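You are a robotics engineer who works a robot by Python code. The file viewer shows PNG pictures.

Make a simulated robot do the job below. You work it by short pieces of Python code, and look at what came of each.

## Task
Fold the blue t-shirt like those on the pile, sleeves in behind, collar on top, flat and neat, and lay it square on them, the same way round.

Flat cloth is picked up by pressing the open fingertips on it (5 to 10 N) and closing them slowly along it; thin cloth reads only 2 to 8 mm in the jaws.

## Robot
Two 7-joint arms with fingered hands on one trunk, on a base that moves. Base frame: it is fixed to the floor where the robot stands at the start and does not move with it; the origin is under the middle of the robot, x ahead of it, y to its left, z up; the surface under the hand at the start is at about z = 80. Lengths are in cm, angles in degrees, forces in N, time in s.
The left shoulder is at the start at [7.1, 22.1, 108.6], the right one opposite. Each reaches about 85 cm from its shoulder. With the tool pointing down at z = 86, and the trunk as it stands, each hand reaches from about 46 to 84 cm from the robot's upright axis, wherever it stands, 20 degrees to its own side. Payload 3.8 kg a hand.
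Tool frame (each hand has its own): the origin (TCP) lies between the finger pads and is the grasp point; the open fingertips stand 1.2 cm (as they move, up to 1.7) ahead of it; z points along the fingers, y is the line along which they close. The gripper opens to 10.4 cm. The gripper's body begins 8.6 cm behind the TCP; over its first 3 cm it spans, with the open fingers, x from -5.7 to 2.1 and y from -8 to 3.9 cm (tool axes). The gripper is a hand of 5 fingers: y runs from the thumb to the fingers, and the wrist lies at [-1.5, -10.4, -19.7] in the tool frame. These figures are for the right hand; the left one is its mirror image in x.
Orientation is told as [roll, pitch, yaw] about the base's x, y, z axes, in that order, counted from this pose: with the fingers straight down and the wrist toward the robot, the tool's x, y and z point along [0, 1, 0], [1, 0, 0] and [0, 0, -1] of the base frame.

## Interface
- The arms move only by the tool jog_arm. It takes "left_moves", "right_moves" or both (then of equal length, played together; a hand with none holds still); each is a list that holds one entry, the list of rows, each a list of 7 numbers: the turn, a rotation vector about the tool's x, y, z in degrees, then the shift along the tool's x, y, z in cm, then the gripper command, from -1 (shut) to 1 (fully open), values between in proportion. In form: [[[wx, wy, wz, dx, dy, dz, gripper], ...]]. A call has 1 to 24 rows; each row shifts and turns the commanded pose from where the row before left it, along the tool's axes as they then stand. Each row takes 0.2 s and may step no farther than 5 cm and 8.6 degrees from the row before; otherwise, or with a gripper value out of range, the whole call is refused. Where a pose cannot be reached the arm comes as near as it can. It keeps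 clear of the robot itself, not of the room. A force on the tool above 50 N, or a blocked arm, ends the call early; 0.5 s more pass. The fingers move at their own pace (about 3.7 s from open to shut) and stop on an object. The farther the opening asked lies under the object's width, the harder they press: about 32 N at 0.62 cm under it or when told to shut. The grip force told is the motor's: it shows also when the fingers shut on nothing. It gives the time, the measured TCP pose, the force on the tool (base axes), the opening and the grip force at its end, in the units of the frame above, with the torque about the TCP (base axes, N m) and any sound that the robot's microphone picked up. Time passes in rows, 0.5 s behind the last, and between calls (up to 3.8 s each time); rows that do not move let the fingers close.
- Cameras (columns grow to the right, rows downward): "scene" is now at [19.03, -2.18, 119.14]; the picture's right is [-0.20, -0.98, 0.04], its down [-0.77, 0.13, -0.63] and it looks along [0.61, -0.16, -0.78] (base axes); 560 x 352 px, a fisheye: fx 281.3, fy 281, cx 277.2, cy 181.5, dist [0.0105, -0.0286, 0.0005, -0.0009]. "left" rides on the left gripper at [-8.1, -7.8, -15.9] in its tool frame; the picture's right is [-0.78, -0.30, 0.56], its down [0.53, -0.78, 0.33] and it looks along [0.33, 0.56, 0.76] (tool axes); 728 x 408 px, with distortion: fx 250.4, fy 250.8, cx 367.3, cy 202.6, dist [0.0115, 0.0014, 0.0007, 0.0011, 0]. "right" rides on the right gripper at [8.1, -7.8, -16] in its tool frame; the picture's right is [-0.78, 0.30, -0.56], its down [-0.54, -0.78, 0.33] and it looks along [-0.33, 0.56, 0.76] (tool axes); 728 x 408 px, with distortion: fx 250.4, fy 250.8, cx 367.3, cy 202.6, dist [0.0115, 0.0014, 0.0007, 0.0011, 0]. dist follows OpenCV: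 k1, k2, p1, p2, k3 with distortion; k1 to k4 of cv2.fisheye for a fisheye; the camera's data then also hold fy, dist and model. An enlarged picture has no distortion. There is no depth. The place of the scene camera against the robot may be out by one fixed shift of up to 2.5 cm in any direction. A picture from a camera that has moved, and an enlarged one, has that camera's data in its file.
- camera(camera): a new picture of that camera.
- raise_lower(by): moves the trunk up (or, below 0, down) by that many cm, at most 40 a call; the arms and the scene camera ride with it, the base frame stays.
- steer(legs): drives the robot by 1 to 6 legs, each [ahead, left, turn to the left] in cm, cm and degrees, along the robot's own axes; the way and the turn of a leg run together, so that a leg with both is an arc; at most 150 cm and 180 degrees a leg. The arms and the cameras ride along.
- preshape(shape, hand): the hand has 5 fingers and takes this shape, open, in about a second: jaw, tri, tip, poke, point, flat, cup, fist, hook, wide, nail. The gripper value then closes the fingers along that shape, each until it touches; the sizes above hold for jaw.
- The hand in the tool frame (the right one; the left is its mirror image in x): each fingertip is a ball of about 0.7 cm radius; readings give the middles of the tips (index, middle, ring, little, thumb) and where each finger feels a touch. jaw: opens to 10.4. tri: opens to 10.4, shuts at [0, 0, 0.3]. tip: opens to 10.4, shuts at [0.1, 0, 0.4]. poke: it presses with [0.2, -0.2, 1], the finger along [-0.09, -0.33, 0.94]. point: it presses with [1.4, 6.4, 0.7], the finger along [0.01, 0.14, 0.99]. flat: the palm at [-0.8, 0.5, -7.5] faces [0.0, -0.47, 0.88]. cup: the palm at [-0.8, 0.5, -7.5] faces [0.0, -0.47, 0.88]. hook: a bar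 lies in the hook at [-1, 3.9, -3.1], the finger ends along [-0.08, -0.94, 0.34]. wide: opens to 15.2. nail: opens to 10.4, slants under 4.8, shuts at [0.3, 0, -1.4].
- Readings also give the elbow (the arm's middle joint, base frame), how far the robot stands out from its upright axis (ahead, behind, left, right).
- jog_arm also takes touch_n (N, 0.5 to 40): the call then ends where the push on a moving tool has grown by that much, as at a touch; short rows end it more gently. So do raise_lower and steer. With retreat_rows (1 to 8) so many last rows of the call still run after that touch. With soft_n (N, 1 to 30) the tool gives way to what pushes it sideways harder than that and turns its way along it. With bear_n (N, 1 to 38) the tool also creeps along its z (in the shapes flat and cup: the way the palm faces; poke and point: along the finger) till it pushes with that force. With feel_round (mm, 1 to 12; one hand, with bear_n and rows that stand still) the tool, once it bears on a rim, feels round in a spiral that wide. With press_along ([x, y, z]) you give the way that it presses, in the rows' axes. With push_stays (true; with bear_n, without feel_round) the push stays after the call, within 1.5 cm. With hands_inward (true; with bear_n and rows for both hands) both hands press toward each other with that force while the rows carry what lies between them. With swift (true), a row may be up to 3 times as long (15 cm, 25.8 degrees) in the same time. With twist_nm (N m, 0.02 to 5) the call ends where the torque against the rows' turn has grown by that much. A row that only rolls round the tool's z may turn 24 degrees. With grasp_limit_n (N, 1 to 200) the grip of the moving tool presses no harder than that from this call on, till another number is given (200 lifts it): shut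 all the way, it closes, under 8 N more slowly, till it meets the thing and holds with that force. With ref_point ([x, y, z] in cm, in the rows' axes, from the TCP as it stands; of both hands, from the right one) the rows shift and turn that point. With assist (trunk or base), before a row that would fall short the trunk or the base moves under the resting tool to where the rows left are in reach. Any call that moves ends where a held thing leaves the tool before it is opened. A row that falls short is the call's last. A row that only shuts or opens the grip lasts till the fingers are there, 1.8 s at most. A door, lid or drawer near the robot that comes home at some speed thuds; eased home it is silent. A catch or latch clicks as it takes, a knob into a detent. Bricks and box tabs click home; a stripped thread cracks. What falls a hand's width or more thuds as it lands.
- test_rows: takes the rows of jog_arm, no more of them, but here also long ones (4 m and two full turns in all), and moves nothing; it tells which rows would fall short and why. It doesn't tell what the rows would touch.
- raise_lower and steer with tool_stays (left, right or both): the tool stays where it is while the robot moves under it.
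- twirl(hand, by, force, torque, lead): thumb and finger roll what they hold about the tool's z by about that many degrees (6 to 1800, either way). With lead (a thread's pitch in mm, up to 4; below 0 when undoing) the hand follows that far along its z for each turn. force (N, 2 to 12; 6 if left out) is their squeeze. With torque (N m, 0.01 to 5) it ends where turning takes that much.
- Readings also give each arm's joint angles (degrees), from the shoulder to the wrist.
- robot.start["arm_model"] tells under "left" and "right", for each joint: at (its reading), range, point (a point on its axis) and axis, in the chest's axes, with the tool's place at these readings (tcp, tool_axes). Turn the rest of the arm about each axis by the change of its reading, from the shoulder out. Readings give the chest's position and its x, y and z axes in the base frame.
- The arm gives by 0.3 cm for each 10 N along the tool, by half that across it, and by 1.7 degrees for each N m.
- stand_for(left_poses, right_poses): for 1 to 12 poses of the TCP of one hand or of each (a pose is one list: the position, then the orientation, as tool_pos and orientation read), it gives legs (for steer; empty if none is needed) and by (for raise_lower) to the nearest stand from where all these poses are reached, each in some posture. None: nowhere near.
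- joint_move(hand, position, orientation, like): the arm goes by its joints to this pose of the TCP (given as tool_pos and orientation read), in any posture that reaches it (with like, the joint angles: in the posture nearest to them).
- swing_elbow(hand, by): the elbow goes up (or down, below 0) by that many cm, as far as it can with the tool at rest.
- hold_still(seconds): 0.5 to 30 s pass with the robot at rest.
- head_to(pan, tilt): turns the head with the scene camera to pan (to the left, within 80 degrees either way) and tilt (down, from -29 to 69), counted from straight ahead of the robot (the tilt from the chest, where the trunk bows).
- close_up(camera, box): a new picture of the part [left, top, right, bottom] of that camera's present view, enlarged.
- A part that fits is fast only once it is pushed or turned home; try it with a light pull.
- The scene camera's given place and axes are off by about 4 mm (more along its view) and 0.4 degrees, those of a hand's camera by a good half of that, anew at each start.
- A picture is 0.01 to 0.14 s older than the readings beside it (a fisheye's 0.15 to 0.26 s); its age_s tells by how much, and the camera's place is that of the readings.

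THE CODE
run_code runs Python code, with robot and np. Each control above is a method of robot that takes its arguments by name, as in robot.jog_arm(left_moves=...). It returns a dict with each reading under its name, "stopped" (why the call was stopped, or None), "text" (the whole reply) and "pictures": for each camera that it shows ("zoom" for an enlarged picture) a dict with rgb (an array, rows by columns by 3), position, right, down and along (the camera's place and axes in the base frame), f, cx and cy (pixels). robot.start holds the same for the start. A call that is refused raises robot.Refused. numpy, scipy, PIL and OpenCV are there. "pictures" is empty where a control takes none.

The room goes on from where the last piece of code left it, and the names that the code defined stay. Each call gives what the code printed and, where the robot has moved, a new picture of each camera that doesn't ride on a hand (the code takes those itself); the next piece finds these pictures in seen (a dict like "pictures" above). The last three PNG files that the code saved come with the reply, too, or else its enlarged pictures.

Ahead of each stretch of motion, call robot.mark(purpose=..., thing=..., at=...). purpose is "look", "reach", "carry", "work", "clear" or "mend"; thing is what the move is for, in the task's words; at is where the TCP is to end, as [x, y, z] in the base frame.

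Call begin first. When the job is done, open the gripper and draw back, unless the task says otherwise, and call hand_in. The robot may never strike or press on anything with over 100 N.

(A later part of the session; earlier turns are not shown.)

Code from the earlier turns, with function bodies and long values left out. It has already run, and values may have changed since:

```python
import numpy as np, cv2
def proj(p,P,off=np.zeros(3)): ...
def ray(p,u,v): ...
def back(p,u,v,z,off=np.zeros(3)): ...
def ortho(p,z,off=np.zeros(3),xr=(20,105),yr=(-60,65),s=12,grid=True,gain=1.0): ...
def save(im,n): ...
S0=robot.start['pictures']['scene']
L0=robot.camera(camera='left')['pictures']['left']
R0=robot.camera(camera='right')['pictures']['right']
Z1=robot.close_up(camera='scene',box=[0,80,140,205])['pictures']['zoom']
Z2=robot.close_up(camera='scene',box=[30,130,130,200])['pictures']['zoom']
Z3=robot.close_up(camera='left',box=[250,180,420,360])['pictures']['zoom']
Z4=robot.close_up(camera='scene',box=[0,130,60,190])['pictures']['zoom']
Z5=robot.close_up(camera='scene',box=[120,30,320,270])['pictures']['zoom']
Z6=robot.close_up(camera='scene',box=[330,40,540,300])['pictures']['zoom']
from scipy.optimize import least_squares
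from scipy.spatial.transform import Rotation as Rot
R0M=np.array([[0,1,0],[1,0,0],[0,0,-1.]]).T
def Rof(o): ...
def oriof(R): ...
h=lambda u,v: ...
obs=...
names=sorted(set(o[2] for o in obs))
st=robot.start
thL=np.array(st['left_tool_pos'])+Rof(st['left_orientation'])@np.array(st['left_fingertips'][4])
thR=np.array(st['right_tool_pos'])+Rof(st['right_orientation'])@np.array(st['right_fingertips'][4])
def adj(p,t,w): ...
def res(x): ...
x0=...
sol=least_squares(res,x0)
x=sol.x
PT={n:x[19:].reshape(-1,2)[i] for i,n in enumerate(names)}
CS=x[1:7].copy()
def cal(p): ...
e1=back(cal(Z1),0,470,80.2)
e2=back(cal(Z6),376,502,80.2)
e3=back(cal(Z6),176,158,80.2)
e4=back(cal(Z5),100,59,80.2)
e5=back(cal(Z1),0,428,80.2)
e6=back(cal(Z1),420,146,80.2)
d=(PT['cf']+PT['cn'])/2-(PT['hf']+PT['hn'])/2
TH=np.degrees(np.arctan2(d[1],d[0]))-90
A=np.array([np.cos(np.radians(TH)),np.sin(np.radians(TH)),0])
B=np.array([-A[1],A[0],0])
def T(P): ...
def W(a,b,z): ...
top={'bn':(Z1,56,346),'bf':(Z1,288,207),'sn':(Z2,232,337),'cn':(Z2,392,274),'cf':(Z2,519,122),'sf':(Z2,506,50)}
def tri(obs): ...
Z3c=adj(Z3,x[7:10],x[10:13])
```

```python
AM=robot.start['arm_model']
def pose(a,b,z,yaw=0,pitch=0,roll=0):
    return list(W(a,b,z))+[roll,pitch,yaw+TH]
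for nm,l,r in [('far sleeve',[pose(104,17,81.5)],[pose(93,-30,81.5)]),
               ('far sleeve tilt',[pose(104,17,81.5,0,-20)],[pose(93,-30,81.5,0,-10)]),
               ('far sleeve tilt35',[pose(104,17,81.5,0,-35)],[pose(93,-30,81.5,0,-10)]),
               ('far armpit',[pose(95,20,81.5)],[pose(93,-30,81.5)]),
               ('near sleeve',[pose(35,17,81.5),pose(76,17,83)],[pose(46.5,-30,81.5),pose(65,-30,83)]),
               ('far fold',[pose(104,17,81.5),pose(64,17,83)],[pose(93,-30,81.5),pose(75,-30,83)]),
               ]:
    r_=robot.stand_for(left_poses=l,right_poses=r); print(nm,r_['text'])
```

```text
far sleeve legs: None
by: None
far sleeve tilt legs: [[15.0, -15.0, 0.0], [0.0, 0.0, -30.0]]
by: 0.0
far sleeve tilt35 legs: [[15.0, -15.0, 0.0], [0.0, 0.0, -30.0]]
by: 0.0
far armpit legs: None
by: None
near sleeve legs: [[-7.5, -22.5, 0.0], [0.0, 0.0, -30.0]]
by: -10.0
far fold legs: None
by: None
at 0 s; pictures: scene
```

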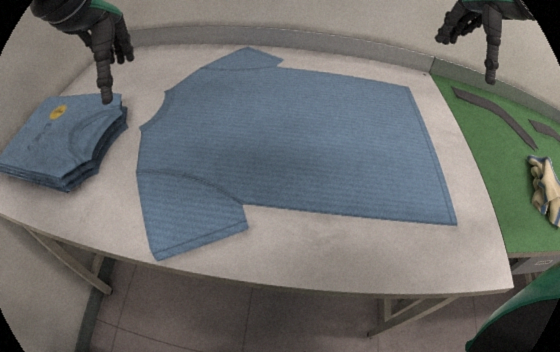

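```python
def rodr(ax,ang):
    x,y,z=ax; K=np.array([[0,-z,y],[z,0,-x],[-y,x,0]]); return np.eye(3)+np.sin(ang)*K+(1-np.cos(ang))*K@K
MOD={}
for hd in('left','right'):
    m=AM[hd]; ax=np.array(m['axis']); ax/=np.linalg.norm(ax,axis=1)[:,None]
    U,_,Vt=np.linalg.svd(np.array(m['tool_axes']).T)
    MOD[hd]=dict(at=np.array(m['at']),rng=np.array(m['range']),pt=np.array(m['point']),ax=ax,tcp=np.array(m['tcp']),R=U@Vt)
def fk(hd,q,full=False):
    m=MOD[hd]; R=np.eye(3); t=np.zeros(3); pts=[];axs=[]
    for i in range(7):
        pts.append(R@m['pt'][i]+t); axs.append(R@m['ax'][i])
        Ri=rodr(m['ax'][i],np.radians(q[i]-m['at'][i])); t=t+R@(m['pt'][i]-Ri@m['pt'][i]); R=R@Ri
    if full: return R@m['tcp']+t,R@m['R'],np.array(pts),np.array(axs)
    return R@m['tcp']+t,R@m['R']
def ik(hd,P,R,q0,it=60,mar=3):
    m=MOD[hd]; q=np.array(q0,float); lo=m['rng'][:,0]+mar; hi=m['rng'][:,1]-mar
    for k in range(it):
        p,Rc,pts,axs=fk(hd,q,True)
        e=np.r_[P-p,20*Rot.from_matrix(R@Rc.T).as_rotvec()]
        if np.linalg.norm(e)<0.02: break
        J=np.vstack([np.cross(axs,p-pts).T,20*axs.T]); act=np.ones(7,bool)
        for _ in range(3):
            Ja=J*act; dq=Ja.T@np.linalg.solve(Ja@Ja.T+4*np.eye(6),e)
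            bad=((q<=lo+1e-6)&(dq<0))|((q>=hi-1e-6)&(dq>0))
            if not bad.any(): break
            act&=~bad
        dq=np.degrees(dq); dq*=min(1,15/max(np.abs(dq).max(),1e-9)); q=np.clip(q+dq,lo,hi)
    return q,np.linalg.norm(e)
CH0=np.array(st['chest position'])-np.array([0.04,0.2,0]); CR0=np.array(st['chest axes']).T
for hd in MOD:
    p,R=fk(hd,MOD[hd]['at']); print(CH0+CR0@p, st[hd+'_tool_pos'])
    pts=MOD[hd]['pt']; print(np.linalg.norm(pts[3]-pts[1]),np.linalg.norm(pts[5]-pts[3]),np.linalg.norm(MOD[hd]['tcp']-pts[5]), MOD[hd]['R'].T@(pts[5]-MOD[hd]['tcp']),MOD[hd]['R'].T@MOD[hd]['ax'][6])
rng=np.random.default_rng(0)
def reach(hd,P,ori,dz=0,n=4):
    Pc=CR0.T@(np.array(P)-CH0-[0,0,dz]); Rc=CR0.T@Rof(ori); best=(None,1e9)
    for k in range(n):
        q0=MOD[hd]['at'] if k==0 else MOD['right' if hd=='left' else 'left']['at'] if k==1 else np.clip(MOD[hd]['at']+rng.normal(0,40,7),*MOD[hd]['rng'].T)
        q,e=ik(hd,Pc,Rc,q0)
        if e<best[1]: best=(q,e)
        if e<0.05: break
    return best
for pitch in(15,0,-10,-20,-30,-40):
    print(pitch,[x_ for x_ in range(26,104,2) if reach('left',[x_,23,81.5],[0,pitch,0])[1]<0.1])
```

```text
[ 54.16  11.24 103.21] [54.24, 11.42, 103.18]
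29.344152739515245 32.928111090677525 22.36275027808521 [  1.5  -10.44 -19.72] [ 0.  -0.6 -0.8]
[ 46.07 -38.19 108.98] [46.16, -38.0, 108.94]
29.359526562940346 32.93800692209533 22.362750278085205 [ -1.49 -10.44 -19.72] [-0.   0.6  0.8]
15 [38, 40, 42, 44, 46, 48, 50, 52, 54, 56, 58, 60, 62, 64, 66, 68, 70, 72, 74]
0 [44, 46, 48, 50, 52, 54, 56, 58, 60, 62, 64, 66, 68, 70, 72, 74, 76, 78]
-10 [46, 48, 50, 52, 54, 56, 58, 60, 62, 64, 66, 68, 70, 72, 74, 76, 78, 80, 82]
-20 [48, 50, 52, 54, 56, 58, 60, 62, 64, 66, 68, 70, 72, 74, 76, 78, 80, 82, 84]
-30 [48, 50, 52, 54, 56, 58, 60, 62, 64, 66, 68, 70, 72, 74, 76, 78, 80, 82, 84, 86]
-40 [48, 50, 52, 54, 56, 58, 60, 62, 64, 66, 68, 70, 72, 74, 76, 78, 80, 82, 84, 86]
at 0 s; pictures: none, as the robot has not moved
```

```python
for a_ in (80,85,90,95,100,104,108,112):
    r_=robot.stand_for(left_poses=[pose(a_,17,81.5)])
    lg=r_['legs']
    print(a_,lg,r_['by'],None if not lg else T(lg[0][:2]))
def rows_to(P0,R0_,P1,R1,g=1):
    return list(np.degrees(Rot.from_matrix(R0_.T@R1).as_rotvec()))+list(R0_.T@(np.array(P1)-P0))+[g]
P0=np.array(st['left_tool_pos']);R0_=Rof(st['left_orientation'])
for x_ in (78,81,84,88,92,96):
    r_=robot.test_rows(left_moves=[[rows_to(P0,R0_,[x_,22,81.5],Rof([0,0,0]))]]); print(x_,r_['text'])
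```

```text
80 [[7.5, -7.5, 0.0], [0.0, 0.0, -15.0]] -10.0 [ 9.47 -4.79]
85 [[15.0, 0.0, 0.0], [0.0, 0.0, -30.0]] 0.0 [14.25  4.68]
90 [[15.0, -15.0, 0.0], [0.0, 0.0, -30.0]] 0.0 [18.93 -9.57]
95 [[15.0, -7.5, 0.0], [0.0, 0.0, -60.0]] 0.0 [16.59 -2.45]
100 [[15.0, -7.5, 0.0], [0.0, 0.0, -60.0]] 0.0 [16.59 -2.45]
104 [[15.0, -7.5, 0.0], [0.0, 0.0, -60.0]] 0.0 [16.59 -2.45]
108 None None None
112 None None None
78 every row is in reach
left fingertips at the last pose, as now bent (base frame): [[83.8, 21.4, 81.2], [83.9, 23.1, 81.1], [84.0, 24.7, 81.5], [83.7, 26.3, 83.4], [72.1, 22.0, 81.3]]
81 left hand would fall short: row 1 (row 1: the arm is stretched; short by 1.9 cm and 0.0 degrees; the last pose is in reach with the trunk moved by -15.0 cm; with assist the robot looks for a place from which the rows are in reach)
left fingertips at the last pose, as now bent (base frame): [[86.8, 21.4, 81.2], [86.9, 23.1, 81.1], [87.0, 24.7, 81.5], [86.7, 26.3, 83.4], [75.1, 22.0, 81.3]]
84 left hand would fall short: row 1 (row 1: the arm is stretched; short by 5.5 cm and 0.0 degrees; the last pose is in reach with the trunk moved by -10.0 cm; with assist the robot looks for a place from which the rows are in reach)
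left fingertips at the last pose, as now bent (base frame): [[89.8, 21.4, 81.2], [89.9, 23.1, 81.1], [90.0, 24.7, 81.5], [89.7, 26.3, 83.4], [78.1, 22.0, 81.3]]
88 left hand would fall short: row 1 (row 1: the arm is stretched; short by 10.0 cm and 0.0 degrees; no clear posture reaches the last pose from here; it does with the base 10.0 cm ahead and 0.0 to the left and the trunk moved by -15.0; with assist the robot looks for a place from which the rows are in reach)
left fingertips at the last pose, as now bent (base frame): [[93.8, 21.4, 81.2], [93.9, 23.1, 81.1], [94.0, 24.7, 81.5], [93.7, 26.3, 83.4], [82.1, 22.0, 81.3]]
92 left hand would fall short: row 1 (row 1: the arm is stretched; short by 14.5 cm and 0.0 degrees; no clear posture reaches the last pose from here; it does with the base 20.0 cm ahead and 0.0 to the left; with assist the robot looks for a place from which the rows are in reach)
left fingertips at the last pose, as now bent (base frame): [[97.8, 21.4, 81.2], [97.9, 23.1, 81.1], [98.0, 24.7, 81.5], [97.7, 26.3, 83.4], [86.1, 22.0, 81.3]]
96 left hand would fall short: row 1 (row 1: the arm is stretched; short by 18.7 cm and 0.0 degrees; no clear posture reaches the last pose from here; it does with the base 20.0 cm ahead and 0.0 to the left and the trunk moved by -15.0; with assist the robot looks for a place from which the rows are in reach)
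left fingertips at the last pose, as now bent (base frame): [[101.8, 21.4, 81.2], [101.9, 23.1, 81.1], [102.0, 24.7, 81.5], [101.7, 26.3, 83.4], [90.1, 22.0, 81.3]]
at 0 s; pictures: scene
```

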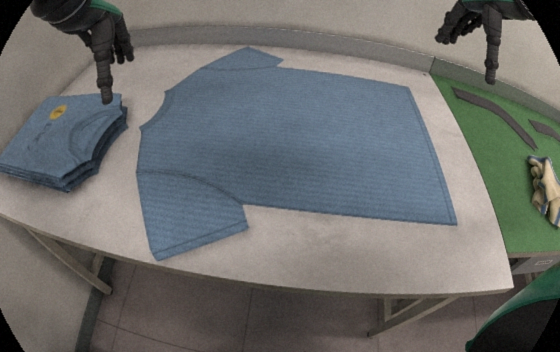

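```python
import time
t0=time.time()
def span(hd,y,z,ori,dz=0):
    ok=[x_ for x_ in range(24,92,2) if reach(hd,[x_,y,z],ori,dz,n=2)[1]<0.1]
    return (min(ok),max(ok)) if ok else None
for yaw in(-30,0,30):
    print(yaw,[(y,span('left',y,81.5,[0,0,yaw])) for y in (0,12,24,36,48)])
print('dz+10',[(y,span('left',y,81.5,[0,0,0],10)) for y in (12,24,36)])
print('dz-10',[(y,span('left',y,81.5,[0,0,0],-10)) for y in (12,24,36)])
print(time.time()-t0)
Zs=robot.close_up(camera='right',box=[215,330,335,400])['pictures']['zoom']; save(Zs['rgb'],'z1.png')
Zs=robot.close_up(camera='left',box=[350,130,490,230])['pictures']['zoom']; save(Zs['rgb'],'z2.png')
Zs=robot.close_up(camera='scene',box=[135,195,255,275])['pictures']['zoom']; save(Zs['rgb'],'z3.png')
```

```text
-30 [(0, (36, 74)), (12, (42, 76)), (24, (40, 76)), (36, (32, 72)), (48, (24, 68))]
0 [(0, (34, 76)), (12, (42, 78)), (24, (44, 78)), (36, (38, 76)), (48, (26, 72))]
30 [(0, (24, 72)), (12, (40, 76)), (24, (44, 78)), (36, (42, 76)), (48, (30, 74))]
dz+10 [(12, (36, 76)), (24, (38, 76)), (36, (30, 74))]
dz-10 [(12, (44, 78)), (24, (44, 78)), (36, (40, 76))]
10.242468118667603
at 0 s; pictures: z1.png, z2.png, z3.png
```

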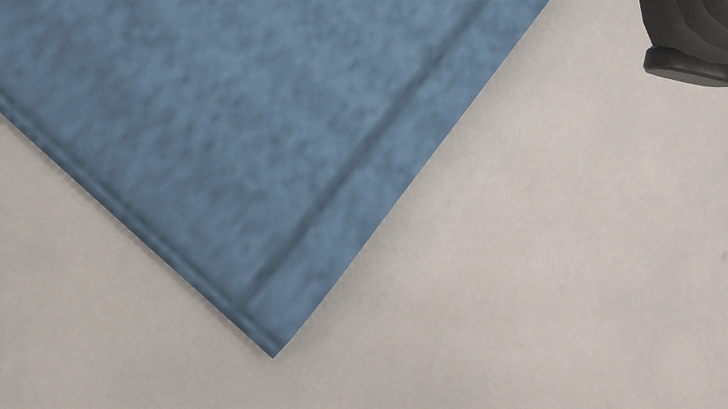

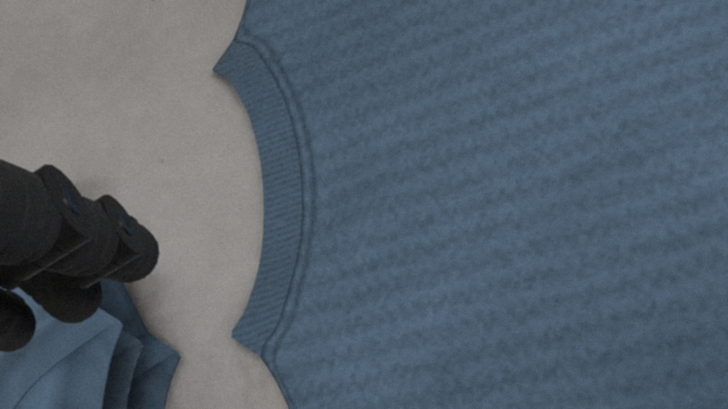

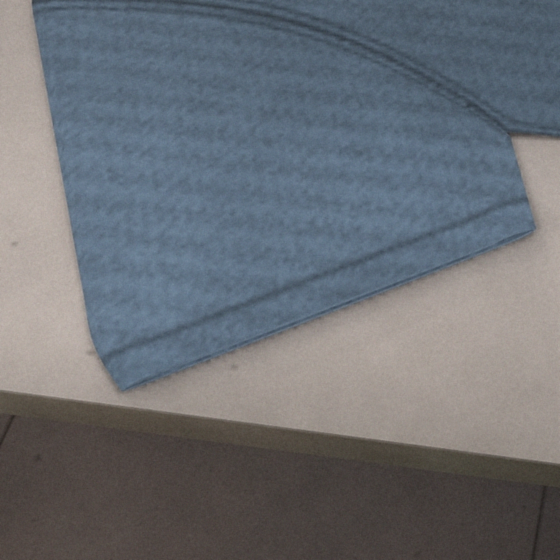

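```python
from scipy.spatial.transform import Slerp
from scipy.interpolate import PchipInterpolator
last=dict(robot.start)
def upd(r,show=True):
    global last
    last={**last,**{k:v for k,v in r.items() if k not in('pictures',)}}
    if show:
        print('t',r.get('t'),'stopped:',r.get('stopped'))
        for hd in('left','right'):
            o=np.array(last[hd+'_orientation'])-[0,0,TH]
            print(' ',hd,T(last[hd+'_tool_pos']),o,'F',np.array(last[hd+'_wrist_force']),'w',last[hd+'_width'],'g',last[hd+'_grasp_force'],'elb',T(last[hd+'_elbow']))
        b_=last['robot x, y, heading']; print('  base',T(b_[:2]),round(b_[2]-TH,2),'chest',T(last['chest position']))
    return r
def leg_to(a,b,hd):
    x0,y0,h0=last['robot x, y, heading']; d=W(a,b,0)[:2]-[x0,y0]; c,s=np.cos(np.radians(h0)),np.sin(np.radians(h0))
    d=np.array([c*d[0]+s*d[1],-s*d[0]+c*d[1]]); th=np.radians(hd+TH-h0)
    V=np.eye(2) if abs(th)<1e-4 else np.array([[np.sin(th),-(1-np.cos(th))],[1-np.cos(th),np.sin(th)]])/th
    u=np.linalg.solve(V,d); return [float(u[0]),float(u[1]),float(np.degrees(th))]
def RT(yaw=0,pitch=0,roll=0): return Rof([roll,pitch,yaw+TH])
def cur(hd): return np.array(last[hd+'_tool_pos'],float),Rof(last[hd+'_orientation'])
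def G(w): return float(np.clip(w/5.2-1,-1,1))
def mkrows(hd,seq):
    P,R=cur(hd); rows=[]
    for P1,R1,g in seq:
        rows.append([float(v) for v in rows_to(P,R,P1,R1,g)]); P,R=np.array(P1,float),R1
    return rows
def spline(hd,wps,n,g,ease=True,ts=None):
    # wps: (a,b,z,yaw,pitch,roll) in table axes, from the present pose
    P,R=cur(hd); pts=np.array([T(P)]+[w[:3] for w in wps],float)
    Rs=[R]+[RT(*w[3:]) for w in wps]
    if ts is None:
        ds=np.linalg.norm(np.diff(pts,axis=0),axis=1)+np.array([0.3*np.degrees(Rot.from_matrix(Rs[i].T@Rs[i+1]).magnitude()) for i in range(len(wps))])+1e-3
        ts=np.r_[0,np.cumsum(ds)]/ds.sum()
    else: ts=np.r_[0,ts]
    f=PchipInterpolator(ts,pts); sl=Slerp(ts,Rot.from_matrix(np.array(Rs)))
    u=np.arange(1,n+1)/n
    if ease: u=u-0.6*np.sin(2*np.pi*u)/(2*np.pi)
    u=np.clip(u,0,1); gs=g if hasattr(g,'__len__') else [g]*n
    return [(W(*f(t)),sl(t).as_matrix(),gs[i]) for i,t in enumerate(u)]
def play(L=None,R=None,test=False,**kw):
    a={}
    if L is not None: a['left_moves']=[mkrows('left',L)]
    if R is not None: a['right_moves']=[mkrows('right',R)]
    if test:
        r=robot.test_rows(**a); print(r['text']); return r
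    return upd(robot.jog_arm(**a,**kw))
lg=leg_to(-4,-13,0); print(lg)
robot.mark(purpose='reach',thing='near sleeve and hem corner of the blue t-shirt',at=list(W(36,20.5,87)))
r=upd(robot.steer(legs=[lg]))
r=upd(robot.head_to(pan=10,tilt=38)); print(r['text'])
```

```text
[-6.0359957379512945, -12.46114696360246, -18.17280110199941]
t 2.1 stopped: None
  left [ 50.33  -1.54 103.09] [-0.1  -0.1  -0.33] F [0.  0.  0.2] w 10.36 g 0.0 elb [ 26.71  26.98 109.12]
  right [ 41.92 -50.88 108.95] [ 0.1  -0.3  -0.63] F [0.1 0.1 0.6] w 10.36 g 0.0 elb [  3.02 -63.32 115.81]
  base [ -3.86 -13.17] -0.23 chest [ -0.77 -12.65 109.36]
t 3.4 stopped: None
  left [ 50.25  -1.6  103.16] [ 0.   -0.2  -0.43] F [-0.2  0.2  0.1] w 10.36 g 0.0 elb [ 26.72  26.99 109.2 ]
  right [ 41.89 -50.92 108.95] [ 0.2  -0.3  -0.63] F [0.  0.1 0.4] w 10.36 g 0.1 elb [  3.02 -63.32 115.81]
  base [ -3.85 -13.16] -0.23 chest [ -0.81 -12.71 109.36]
t: 3.4
left_tool_pos: [47.25, -17.19, 103.16]
left_orientation: [0.0, -0.2, -18.6]
left_wrist_force: [-0.2, 0.2, 0.1]
left_ft_torque: [-0.03, -0.02, -0.01]
left_width: 10.36
left_grasp_force: 0.0
left_shape: jaw
left_fingertips: [[-0.67, 5.81, 0.33], [1.17, 5.92, 0.41], [2.72, 5.99, -0.04], [4.29, 5.73, -1.87], [0.03, -5.84, 0.18]]
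left_joint angles: [100.6, 42.3, -63.6, 110.3, 63.2, -97.4, 59.6]
left_elbow: [33.8, 17.31, 109.2]
right_tool_pos: [23.92, -61.45, 108.95]
right_orientation: [0.2, -0.3, -18.8]
right_wrist_force: [0.0, 0.1, 0.4]
right_ft_torque: [0.0, 0.03, -0.01]
right_width: 10.36
right_grasp_force: 0.1
right_shape: jaw
right_fingertips: [[0.58, 5.79, 0.29], [-1.1, 5.92, 0.42], [-2.87, 5.95, 0.03], [-4.28, 5.72, -1.93], [0.05, -5.88, 0.23]]
right_joint angles: [34.3, 102.5, 6.8, 113.8, 97.6, -77.2, 25.6]
right_elbow: [-16.88, -61.1, 115.81]
trunk travel left (down, up): [-17.0, 28.6]
robot x, y, heading: [-7.76, -11.3, -18.4]
stands out: [62.0, 38.0, 47.0, 58.0]
chest position: [-4.73, -11.82, 109.36]
chest axes: [[0.9265, -0.31, -0.2133], [0.3173, 0.9483, 0.0001], [0.2022, -0.0677, 0.977]]
head pan, tilt: [9.9, 38.0]
at 3 s; pictures: scene
```

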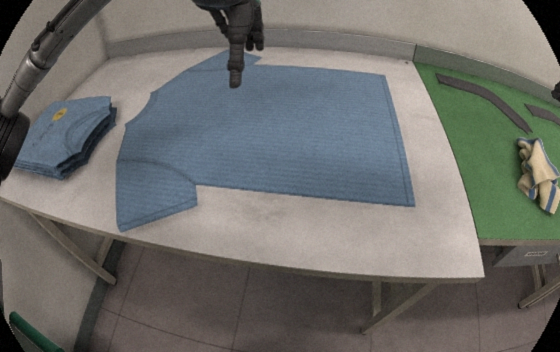

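```python
def orthoT(p,z,ar=(25,112),br=(-48,84),s=11,gain=1.0,marks=(),step=5):
    as_=ar[1]-np.arange(int((ar[1]-ar[0])*s))/s; bs=br[1]-np.arange(int((br[1]-br[0])*s))/s
    X,Y=np.meshgrid(as_,bs,indexing='ij'); Pw=X[...,None]*A+Y[...,None]*B+np.array([0,0,z])
    uv=proj(p,Pw).astype(np.float32)
    im=cv2.remap(p['rgb'],uv[...,0],uv[...,1],cv2.INTER_CUBIC); im=np.clip(im*gain,0,255).astype(np.uint8)
    ov=im.copy()
    AA=range(int(np.ceil(ar[0]/step)*step),int(ar[1])+1,step); BB=range(int(np.ceil(br[0]/step)*step),int(br[1])+1,step)
    for a in AA: r=int(round((ar[1]-a)*s)); cv2.line(ov,(0,r),(im.shape[1],r),(255,255,0) if a%10==0 else (255,255,255),1)
    for b in BB: c=int(round((br[1]-b)*s)); cv2.line(ov,(c,0),(c,im.shape[0]),(255,255,0) if b%10==0 else (255,255,255),1)
    im=cv2.addWeighted(im,0.8,ov,0.2,0)
    for a in AA: cv2.putText(im,str(a),(2,int(round((ar[1]-a)*s))-2),0,0.45,(255,0,0),1)
    for b in BB: cv2.putText(im,str(b),(int(round((br[1]-b)*s))+2,12),0,0.45,(255,0,0),1)
    for m in marks: cv2.circle(im,(int(round((br[1]-m[1])*s)),int(round((ar[1]-m[0])*s))),3,(255,0,0),-1)
    return im
def cal(p,rd=None):
    rd=rd or last; Rz=Rot.from_euler('z',rd['robot x, y, heading'][2],degrees=True).as_matrix()
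    C0=np.array([S0['right'],S0['down'],S0['along']]); C1=np.array([p['right'],p['down'],p['along']])
    return adj(p,Rz@CS[:3],C1.T@C0@CS[3:])
CL=x[7:13].copy(); CRr=x[13:19].copy()
def calh(p,hd):
    ref,c=(L0,CL) if hd=='left' else (R0,CRr)
    C0=np.array([ref['right'],ref['down'],ref['along']]); C1=np.array([p['right'],p['down'],p['along']])
    return adj(p,C1.T@C0@c[:3],C1.T@C0@c[3:])
def cam(c): 
    p=robot.camera(camera=c)['pictures'][c]; return cal(p) if c=='scene' else calh(p,c)
def zoom(c,box):
    p=robot.close_up(camera=c,box=[int(v) for v in box])['pictures']['zoom']; return cal(p) if c=='scene' else calh(p,c)
MK=[T(v) for v in PT.values()]
S1=cam('scene'); save(orthoT(S1,80.4,marks=MK),'os.png')
g0=G(4.4)
Lp=spline('left',[(36.2,20.4,86,-12,0,0)],16,[max(g0,1-(i+1)*0.11) for i in range(16)])
Rp=spline('right',[(48.6,-28.8,86,0,0,0)],16,[max(g0,1-(i+1)*0.11) for i in range(16)])
play(Lp,Rp,test=True)
Lp2=Lp+[(W(36.2,20.4,81.3),RT(-12),g0),(W(38,20.4,90),RT(-10),g0),(W(46,20.4,96),RT(-5),g0),(W(55,20.4,100),RT(0),g0),(W(72,20.4,82.5),RT(12),g0)]
Rp2=Rp+[(W(48.6,-28.8,81.3),RT(0),g0)]*4+[(W(62,-28.8,82),RT(0),g0)]
play(Lp2,Rp2,test=True)
```

```text
every row is in reach
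left fingertips at the last pose, as now bent (base frame): [[45.4, 4.7, 85.7], [46.4, 6.1, 85.6], [47.3, 7.4, 86.0], [47.8, 9.0, 87.9], [35.6, 11.1, 85.8]]
right fingertips at the last pose, as now bent (base frame): [[42.8, -43.8, 85.7], [42.4, -45.4, 85.6], [41.9, -47.1, 86.0], [41.2, -48.4, 87.9], [31.5, -40.7, 85.8]]
every row is in reach
left fingertips at the last pose, as now bent (base frame): [[80.5, -4.2, 82.2], [80.7, -2.6, 82.1], [81.0, -1.0, 82.5], [80.9, 0.6, 84.4], [68.9, -2.4, 82.3]]
right fingertips at the last pose, as now bent (base frame): [[55.6, -48.0, 81.7], [55.1, -49.6, 81.6], [54.6, -51.2, 82.0], [53.9, -52.6, 83.9], [44.3, -44.9, 81.8]]
at 3 s; pictures: scene, os.png
```

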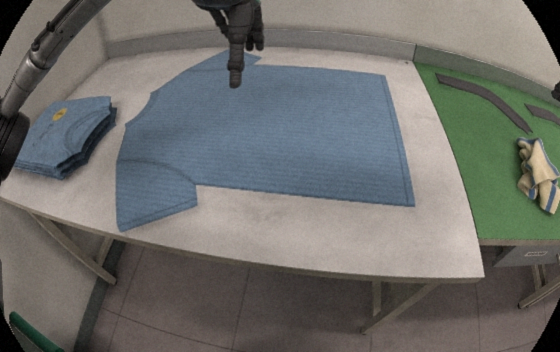

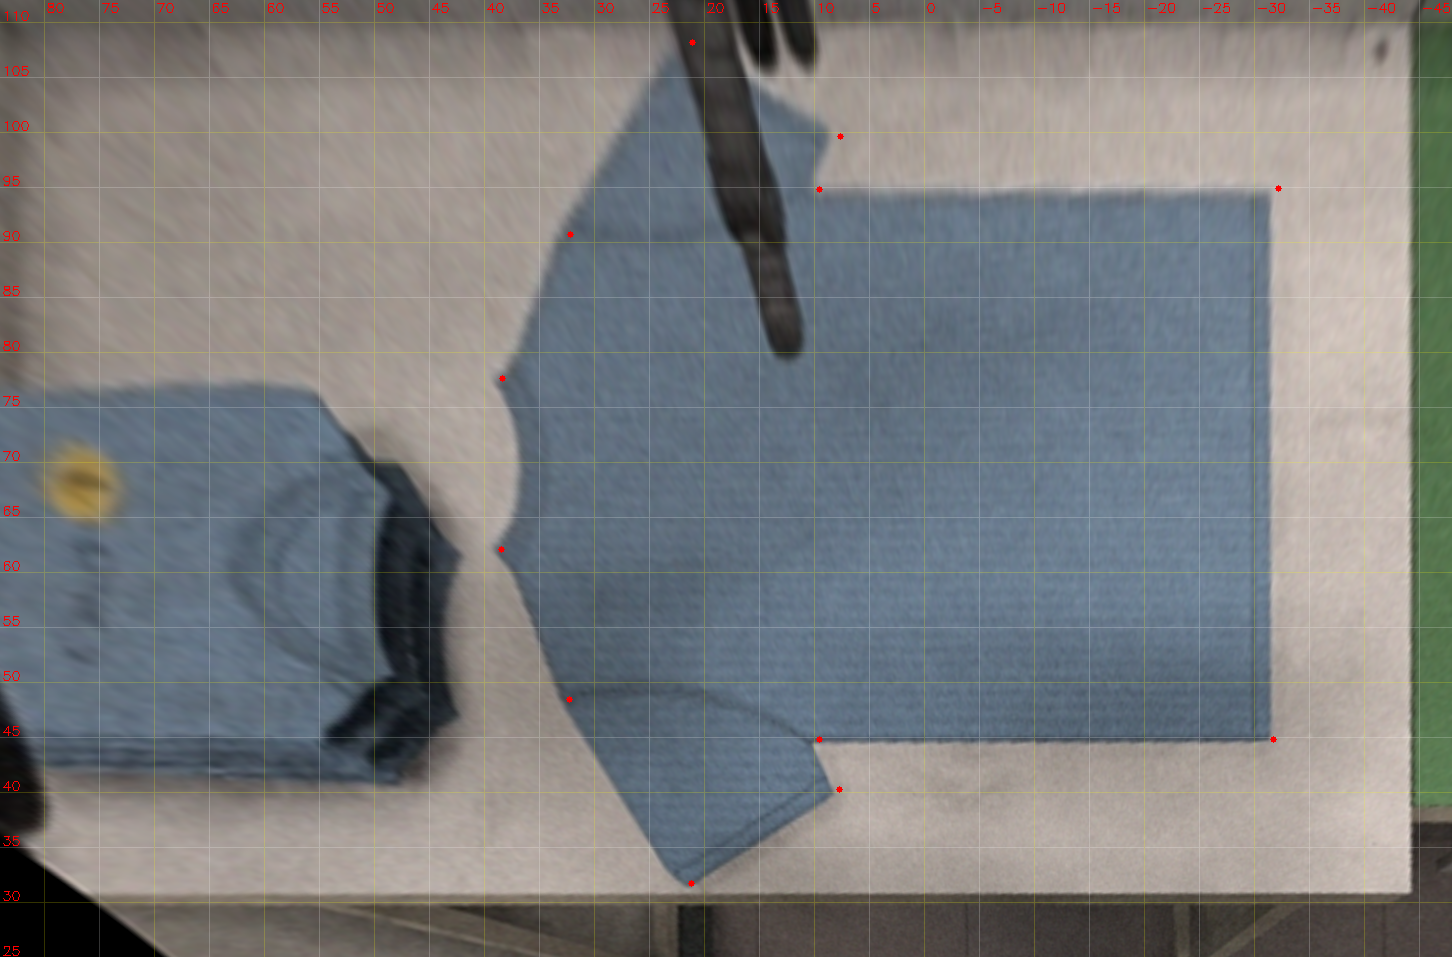

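```python
robot.mark(purpose='reach',thing='near sleeve and hem corner of the blue t-shirt',at=list(W(36.2,20.4,86)))
play(Lp,Rp)
print(last['left_fingertips'],last['right_fingertips'],last['left_joint angles'],last['right_joint angles'])
def tips(hd):
    P,R=cur(hd); return np.array([T(P+R@np.array(t)) for t in last[hd+'_fingertips']])
print(tips('left'));print(tips('right'))
L1=cam('left');R1=cam('right')
a_=orthoT(L1,80.5,ar=(25,65),br=(0,40),s=18,gain=1.3,marks=MK); b_=orthoT(R1,80.5,ar=(30,70),br=(-45,-5),s=18,marks=MK)
save(np.hstack([a_,b_]),'o.png'); save(np.vstack([L1['rgb'],R1['rgb']]),'h.png')
```

```text
t 7.0 stopped: None
  left [36.14 20.4  85.95] [  0.     0.   -11.93] F [0.  0.2 0.1] w 4.36 g 0.1 elb [ -2.82  37.81 112.7 ]
  right [ 48.57 -28.82  85.97] [-0.1  -0.1  -0.03] F [-0.2 -0.1  0.3] w 4.42 g 0.1 elb [ 21.19 -53.98 121.1 ]
  base [ -3.85 -13.16] -0.23 chest [ -0.85 -12.69 109.39]
[[-0.52, 2.91, 0.35], [1.13, 2.88, 0.31], [2.67, 3.01, 0.08], [4.3, 3.24, -1.21], [-0.04, -3.04, 0.26]] [[0.59, 2.95, 0.41], [-1.18, 3.02, 0.4], [-2.74, 3.02, -0.01], [-4.18, 3.17, -1.19], [0.05, -2.99, 0.27]] [75.3, 110.1, -72.9, 139.0, 73.3, -43.5, 27.2] [-37.6, 135.6, 40.1, 121.6, 62.1, -49.3, 86.3]
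[[38.88 19.29 85.6 ]
 [39.19 20.91 85.64]
 [39.64 22.39 85.87]
 [40.2  23.94 87.16]
 [33.16 20.99 85.69]]
[[ 51.52 -28.23  85.56]
 [ 51.59 -30.    85.58]
 [ 51.59 -31.56  85.99]
 [ 51.74 -33.    87.17]
 [ 45.58 -28.77  85.69]]
at 7 s; pictures: scene, o.png, h.png
```

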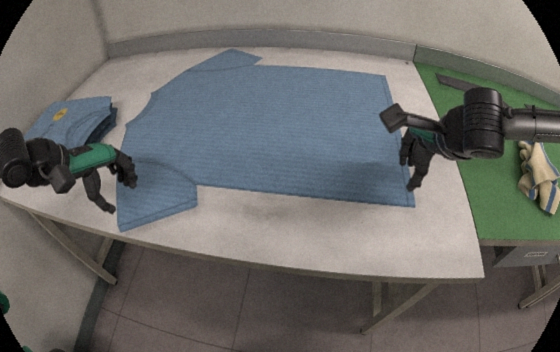

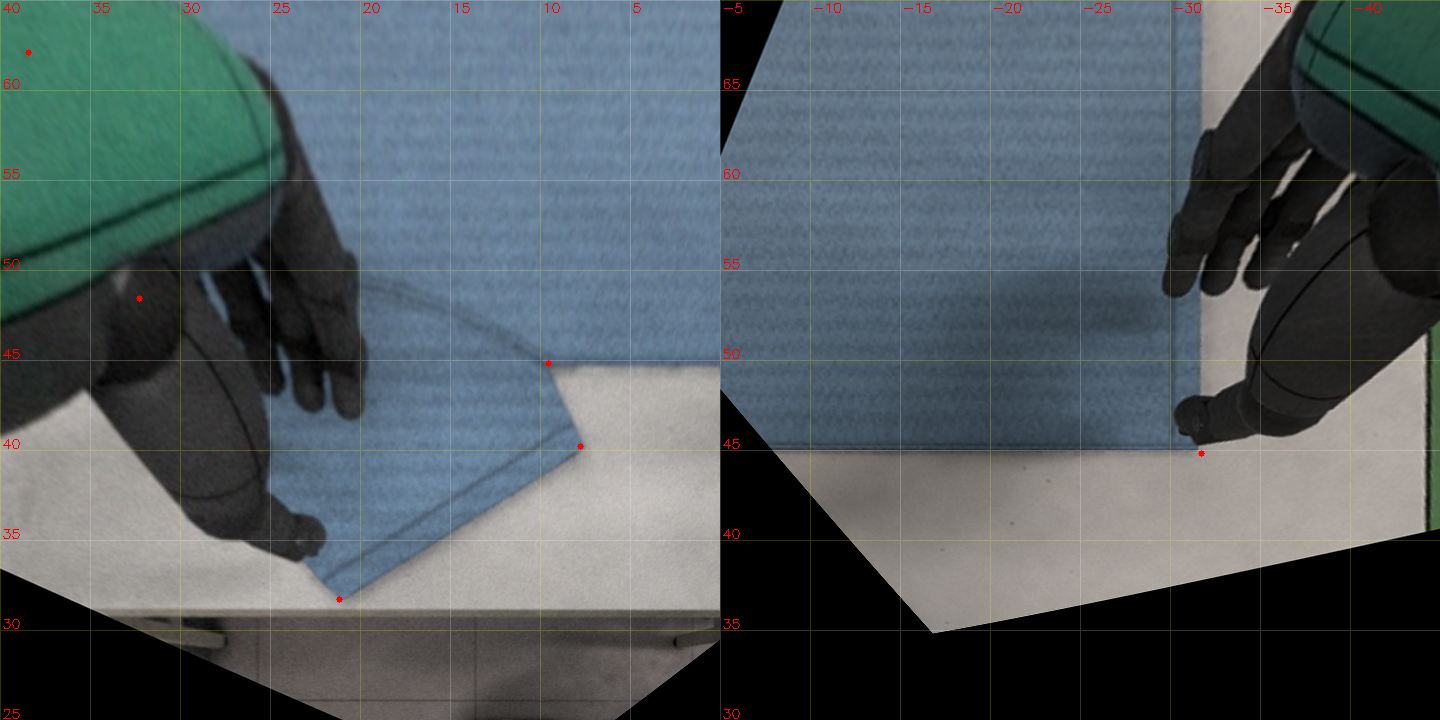

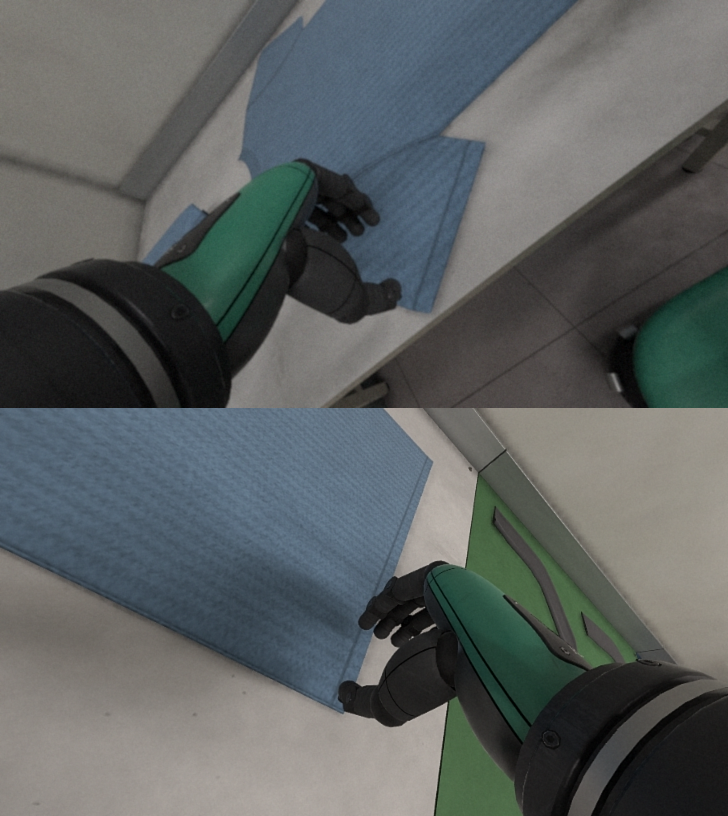

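```python
robot.mark(purpose='reach',thing='near sleeve and hem corner of the blue t-shirt',at=list(W(36.2,20.4,81.3)))
play(spline('left',[(36.2,20.4,82.0,-12,0,0)],5,g0),spline('right',[(48.9,-28.8,82.0,0,0,0)],5,g0))
still=lambda g,n:[[0,0,0,0,0,0,float(g)] for _ in range(n)]
r=upd(robot.jog_arm(left_moves=[still(g0,5)],right_moves=[still(g0,5)],bear_n=7)); print(r['text'])
```

```text
t 8.6 stopped: None
  left [36.27 20.41 81.92] [ -0.1    0.   -11.93] F [ 0.   0.  -0.1] w 4.36 g 0.0 elb [ -1.47  38.13 112.19]
  right [ 48.87 -28.87  82.03] [-0.2  -0.1  -0.03] F [0.1 0.1 0.5] w 4.42 g 0.1 elb [ 22.91 -53.43 119.4 ]
  base [ -3.85 -13.16] -0.23 chest [ -0.84 -12.7  109.39]
t 10.1 stopped: None
  left [36.23 20.4  81.38] [  0.    -0.3  -11.93] F [0.2 0.8 5.9] w 4.42 g 0.0 elb [ -1.27  38.2  112.08]
  right [ 49.02 -28.85  81.68] [-0.2  -0.7   0.07] F [-0.7 -0.6  8.6] w 4.32 g 0.1 elb [ 23.09 -53.36 119.12]
  base [ -3.85 -13.16] -0.23 chest [ -0.98 -12.73 109.44]
t: 10.1
left_tool_pos: [40.78, 8.08, 81.38]
left_orientation: [0.0, -0.3, -30.1]
left_wrist_force: [0.2, 0.8, 5.9]
left_mean force: [0.06, 0.49, 3.86]
left_ft_torque: [-0.05, -0.12, 0.03]
left_width: 4.42
left_grasp_force: 0.0
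left_shape: jaw
left_fingertips: [[-0.52, 2.91, 0.35], [1.15, 2.92, 0.37], [2.67, 3.01, 0.08], [4.3, 3.24, -1.21], [-0.04, -3.04, 0.26]]
left_joint angles: [71.1, 107.0, -78.5, 137.0, 61.7, -37.4, 33.3]
left_elbow: [10.71, 36.69, 112.08]
right_tool_pos: [37.58, -42.7, 81.68]
right_orientation: [-0.2, -0.7, -18.1]
right_wrist_force: [-0.7, -0.6, 8.6]
right_mean force: [-0.11, -0.22, 4.94]
right_ft_torque: [-0.06, -0.14, 0.01]
right_width: 4.32
right_grasp_force: 0.1
right_shape: jaw
right_fingertips: [[0.55, 2.79, 0.4], [-1.11, 2.88, 0.38], [-2.74, 3.02, -0.01], [-4.18, 3.17, -1.19], [0.05, -2.99, 0.27]]
right_joint angles: [-44.5, 137.4, 39.2, 119.4, 52.9, -47.5, 92.8]
right_elbow: [5.3, -57.9, 119.12]
left joints allow a turn about the tool's z of: [200.0, -130.0]
right joints allow a turn about the tool's z of: [50.0, -30.0]
trunk travel left (down, up): [-17.0, 28.6]
robot x, y, heading: [-7.76, -11.3, -18.4]
stands out: [59.0, 38.0, 58.0, 48.0]
chest position: [-4.9, -11.79, 109.44]
chest axes: [[0.9269, -0.3101, -0.2115], [0.3173, 0.9483, 0.0001], [0.2006, -0.0672, 0.9774]]
head pan, tilt: [9.9, 38.0]
at 10 s; pictures: scene
```

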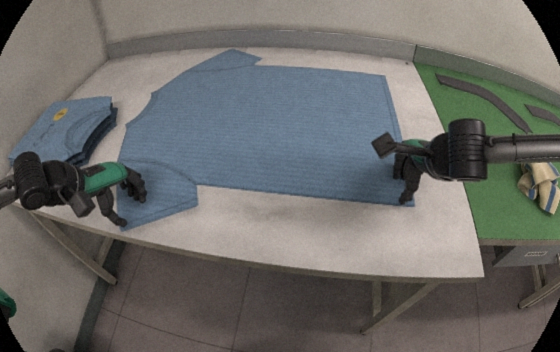

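```python
def pinch_rows(w0,shift,n=11,wx=0.0,pre=1,post=3):
    rows=[[wx/pre,0,0,0,0,0,G(w0)] for _ in range(pre)]
    for i in range(n): rows.append([0,0,0,0,shift/n,0,G(w0*(1-(i+1)/n))])
    return rows+still(-1,post)
robot.mark(purpose='work',thing='pinch the near edge of the blue t-shirt',at=list(W(38,20,81.4)))
r=upd(robot.jog_arm(left_moves=[pinch_rows(4.4,1.8,wx=-1.0)],right_moves=[pinch_rows(4.4,1.8,wx=-0.6)],bear_n=7)); print(r['text'])
def handzooms(n='h.png'):
    a_=zoom('left',[270,170,470,320]); b_=zoom('right',[258,170,458,320])
    save(np.vstack([np.clip(a_['rgb']*1.4,0,255).astype(np.uint8),np.clip(b_['rgb']*1.15,0,255).astype(np.uint8)]),n)
handzooms()
def szoom(P,half=45):
    p=cal(robot.camera(camera='scene')['pictures']['scene']); u,v=proj(p,P)
    u=np.clip(u,half,560-half); v=np.clip(v,half,352-half)
    return zoom('scene',[u-half,v-half,u+half,v+half])
save(np.hstack([szoom(cur('left')[0])['rgb'],szoom(cur('right')[0])['rgb']]),'s.png')
```

```text
t 13.6 stopped: None
  left [37.9  19.9  81.28] [  0.    -1.3  -12.03] F [-1.  -0.8  9.7] w 0.4 g 32.3 elb [  0.22  38.49 111.19]
  right [ 50.64 -28.78  81.61] [-0.1  -0.9   0.07] F [-0.3  0.5  8.2] w 0.53 g 32.2 elb [ 23.8 -52.6 119. ]
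  base [ -3.85 -13.16] -0.23 chest [ -1.01 -12.76 109.44]
t: 13.6
left_tool_pos: [42.22, 7.09, 81.28]
left_orientation: [0.0, -1.3, -30.2]
left_wrist_force: [-1.0, -0.8, 9.7]
left_mean force: [-0.13, -0.07, 7.54]
left_ft_torque: [-0.12, -0.02, -0.03]
left_width: 0.4
left_grasp_force: 32.3
left_shape: jaw
left_fingertips: [[-0.95, 0.84, 0.32], [1.12, 0.88, 0.31], [2.71, 0.56, -0.01], [4.31, 0.67, -1.15], [0.12, 0.46, -0.23]]
left_joint angles: [71.1, 103.5, -77.9, 134.8, 60.1, -37.8, 34.8]
left_elbow: [12.21, 36.5, 111.19]
right_tool_pos: [39.14, -43.14, 81.61]
right_orientation: [-0.1, -0.9, -18.1]
right_wrist_force: [-0.3, 0.5, 8.2]
right_mean force: [-0.2, 0.65, 7.74]
right_ft_torque: [-0.12, 0.02, -0.06]
right_width: 0.53
right_grasp_force: 32.2
right_shape: jaw
right_fingertips: [[0.54, 0.84, 0.33], [-1.09, 1.18, 0.31], [-2.71, 0.69, 0.06], [-4.25, 0.77, -1.14], [-0.4, 0.01, -0.09]]
right_joint angles: [-45.7, 139.2, 39.8, 115.7, 54.4, -45.9, 91.3]
right_elbow: [6.21, -57.4, 119.0]
left joints allow a turn about the tool's z of: [200.0, -130.0]
right joints allow a turn about the tool's z of: [50.0, -30.0]
trunk travel left (down, up): [-17.0, 28.6]
robot x, y, heading: [-7.76, -11.3, -18.4]
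stands out: [60.0, 38.0, 58.0, 48.0]
chest position: [-4.94, -11.81, 109.44]
chest axes: [[0.9269, -0.3102, -0.2112], [0.3174, 0.9483, 0.0004], [0.2001, -0.0674, 0.9774]]
head pan, tilt: [9.9, 38.0]
at 14 s; pictures: scene, h.png, s.png
```

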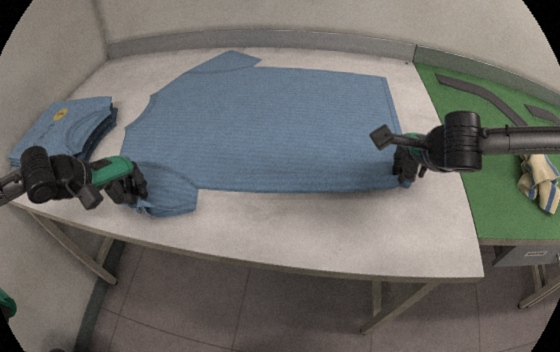

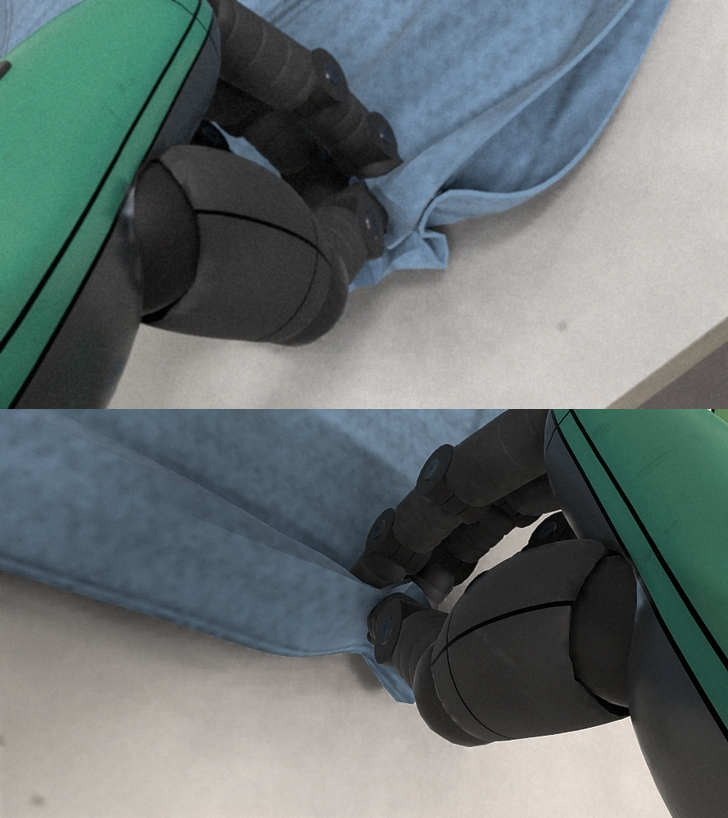

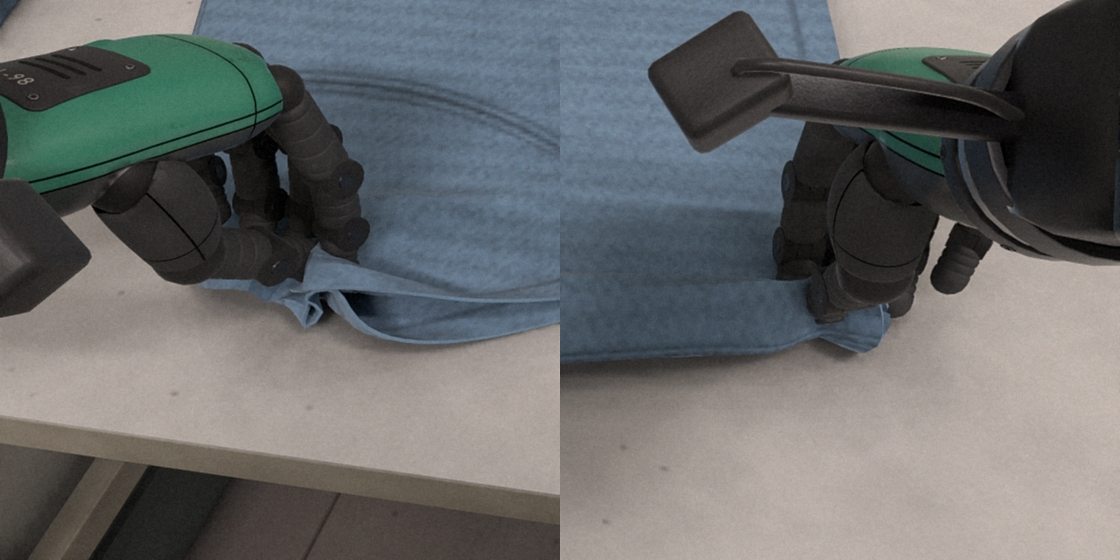

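```python
S2=cam('scene'); save(orthoT(S2,80.4,marks=MK),'os.png')
L1=cam('left');R1=cam('right')
a_=orthoT(L1,80.5,ar=(25,65),br=(-5,35),s=18,gain=1.3,marks=MK); b_=orthoT(R1,80.5,ar=(30,70),br=(-40,0),s=18,marks=MK)
save(np.hstack([a_,b_]),'o.png')
```

```text
at 14 s; pictures: os.png, o.png
```

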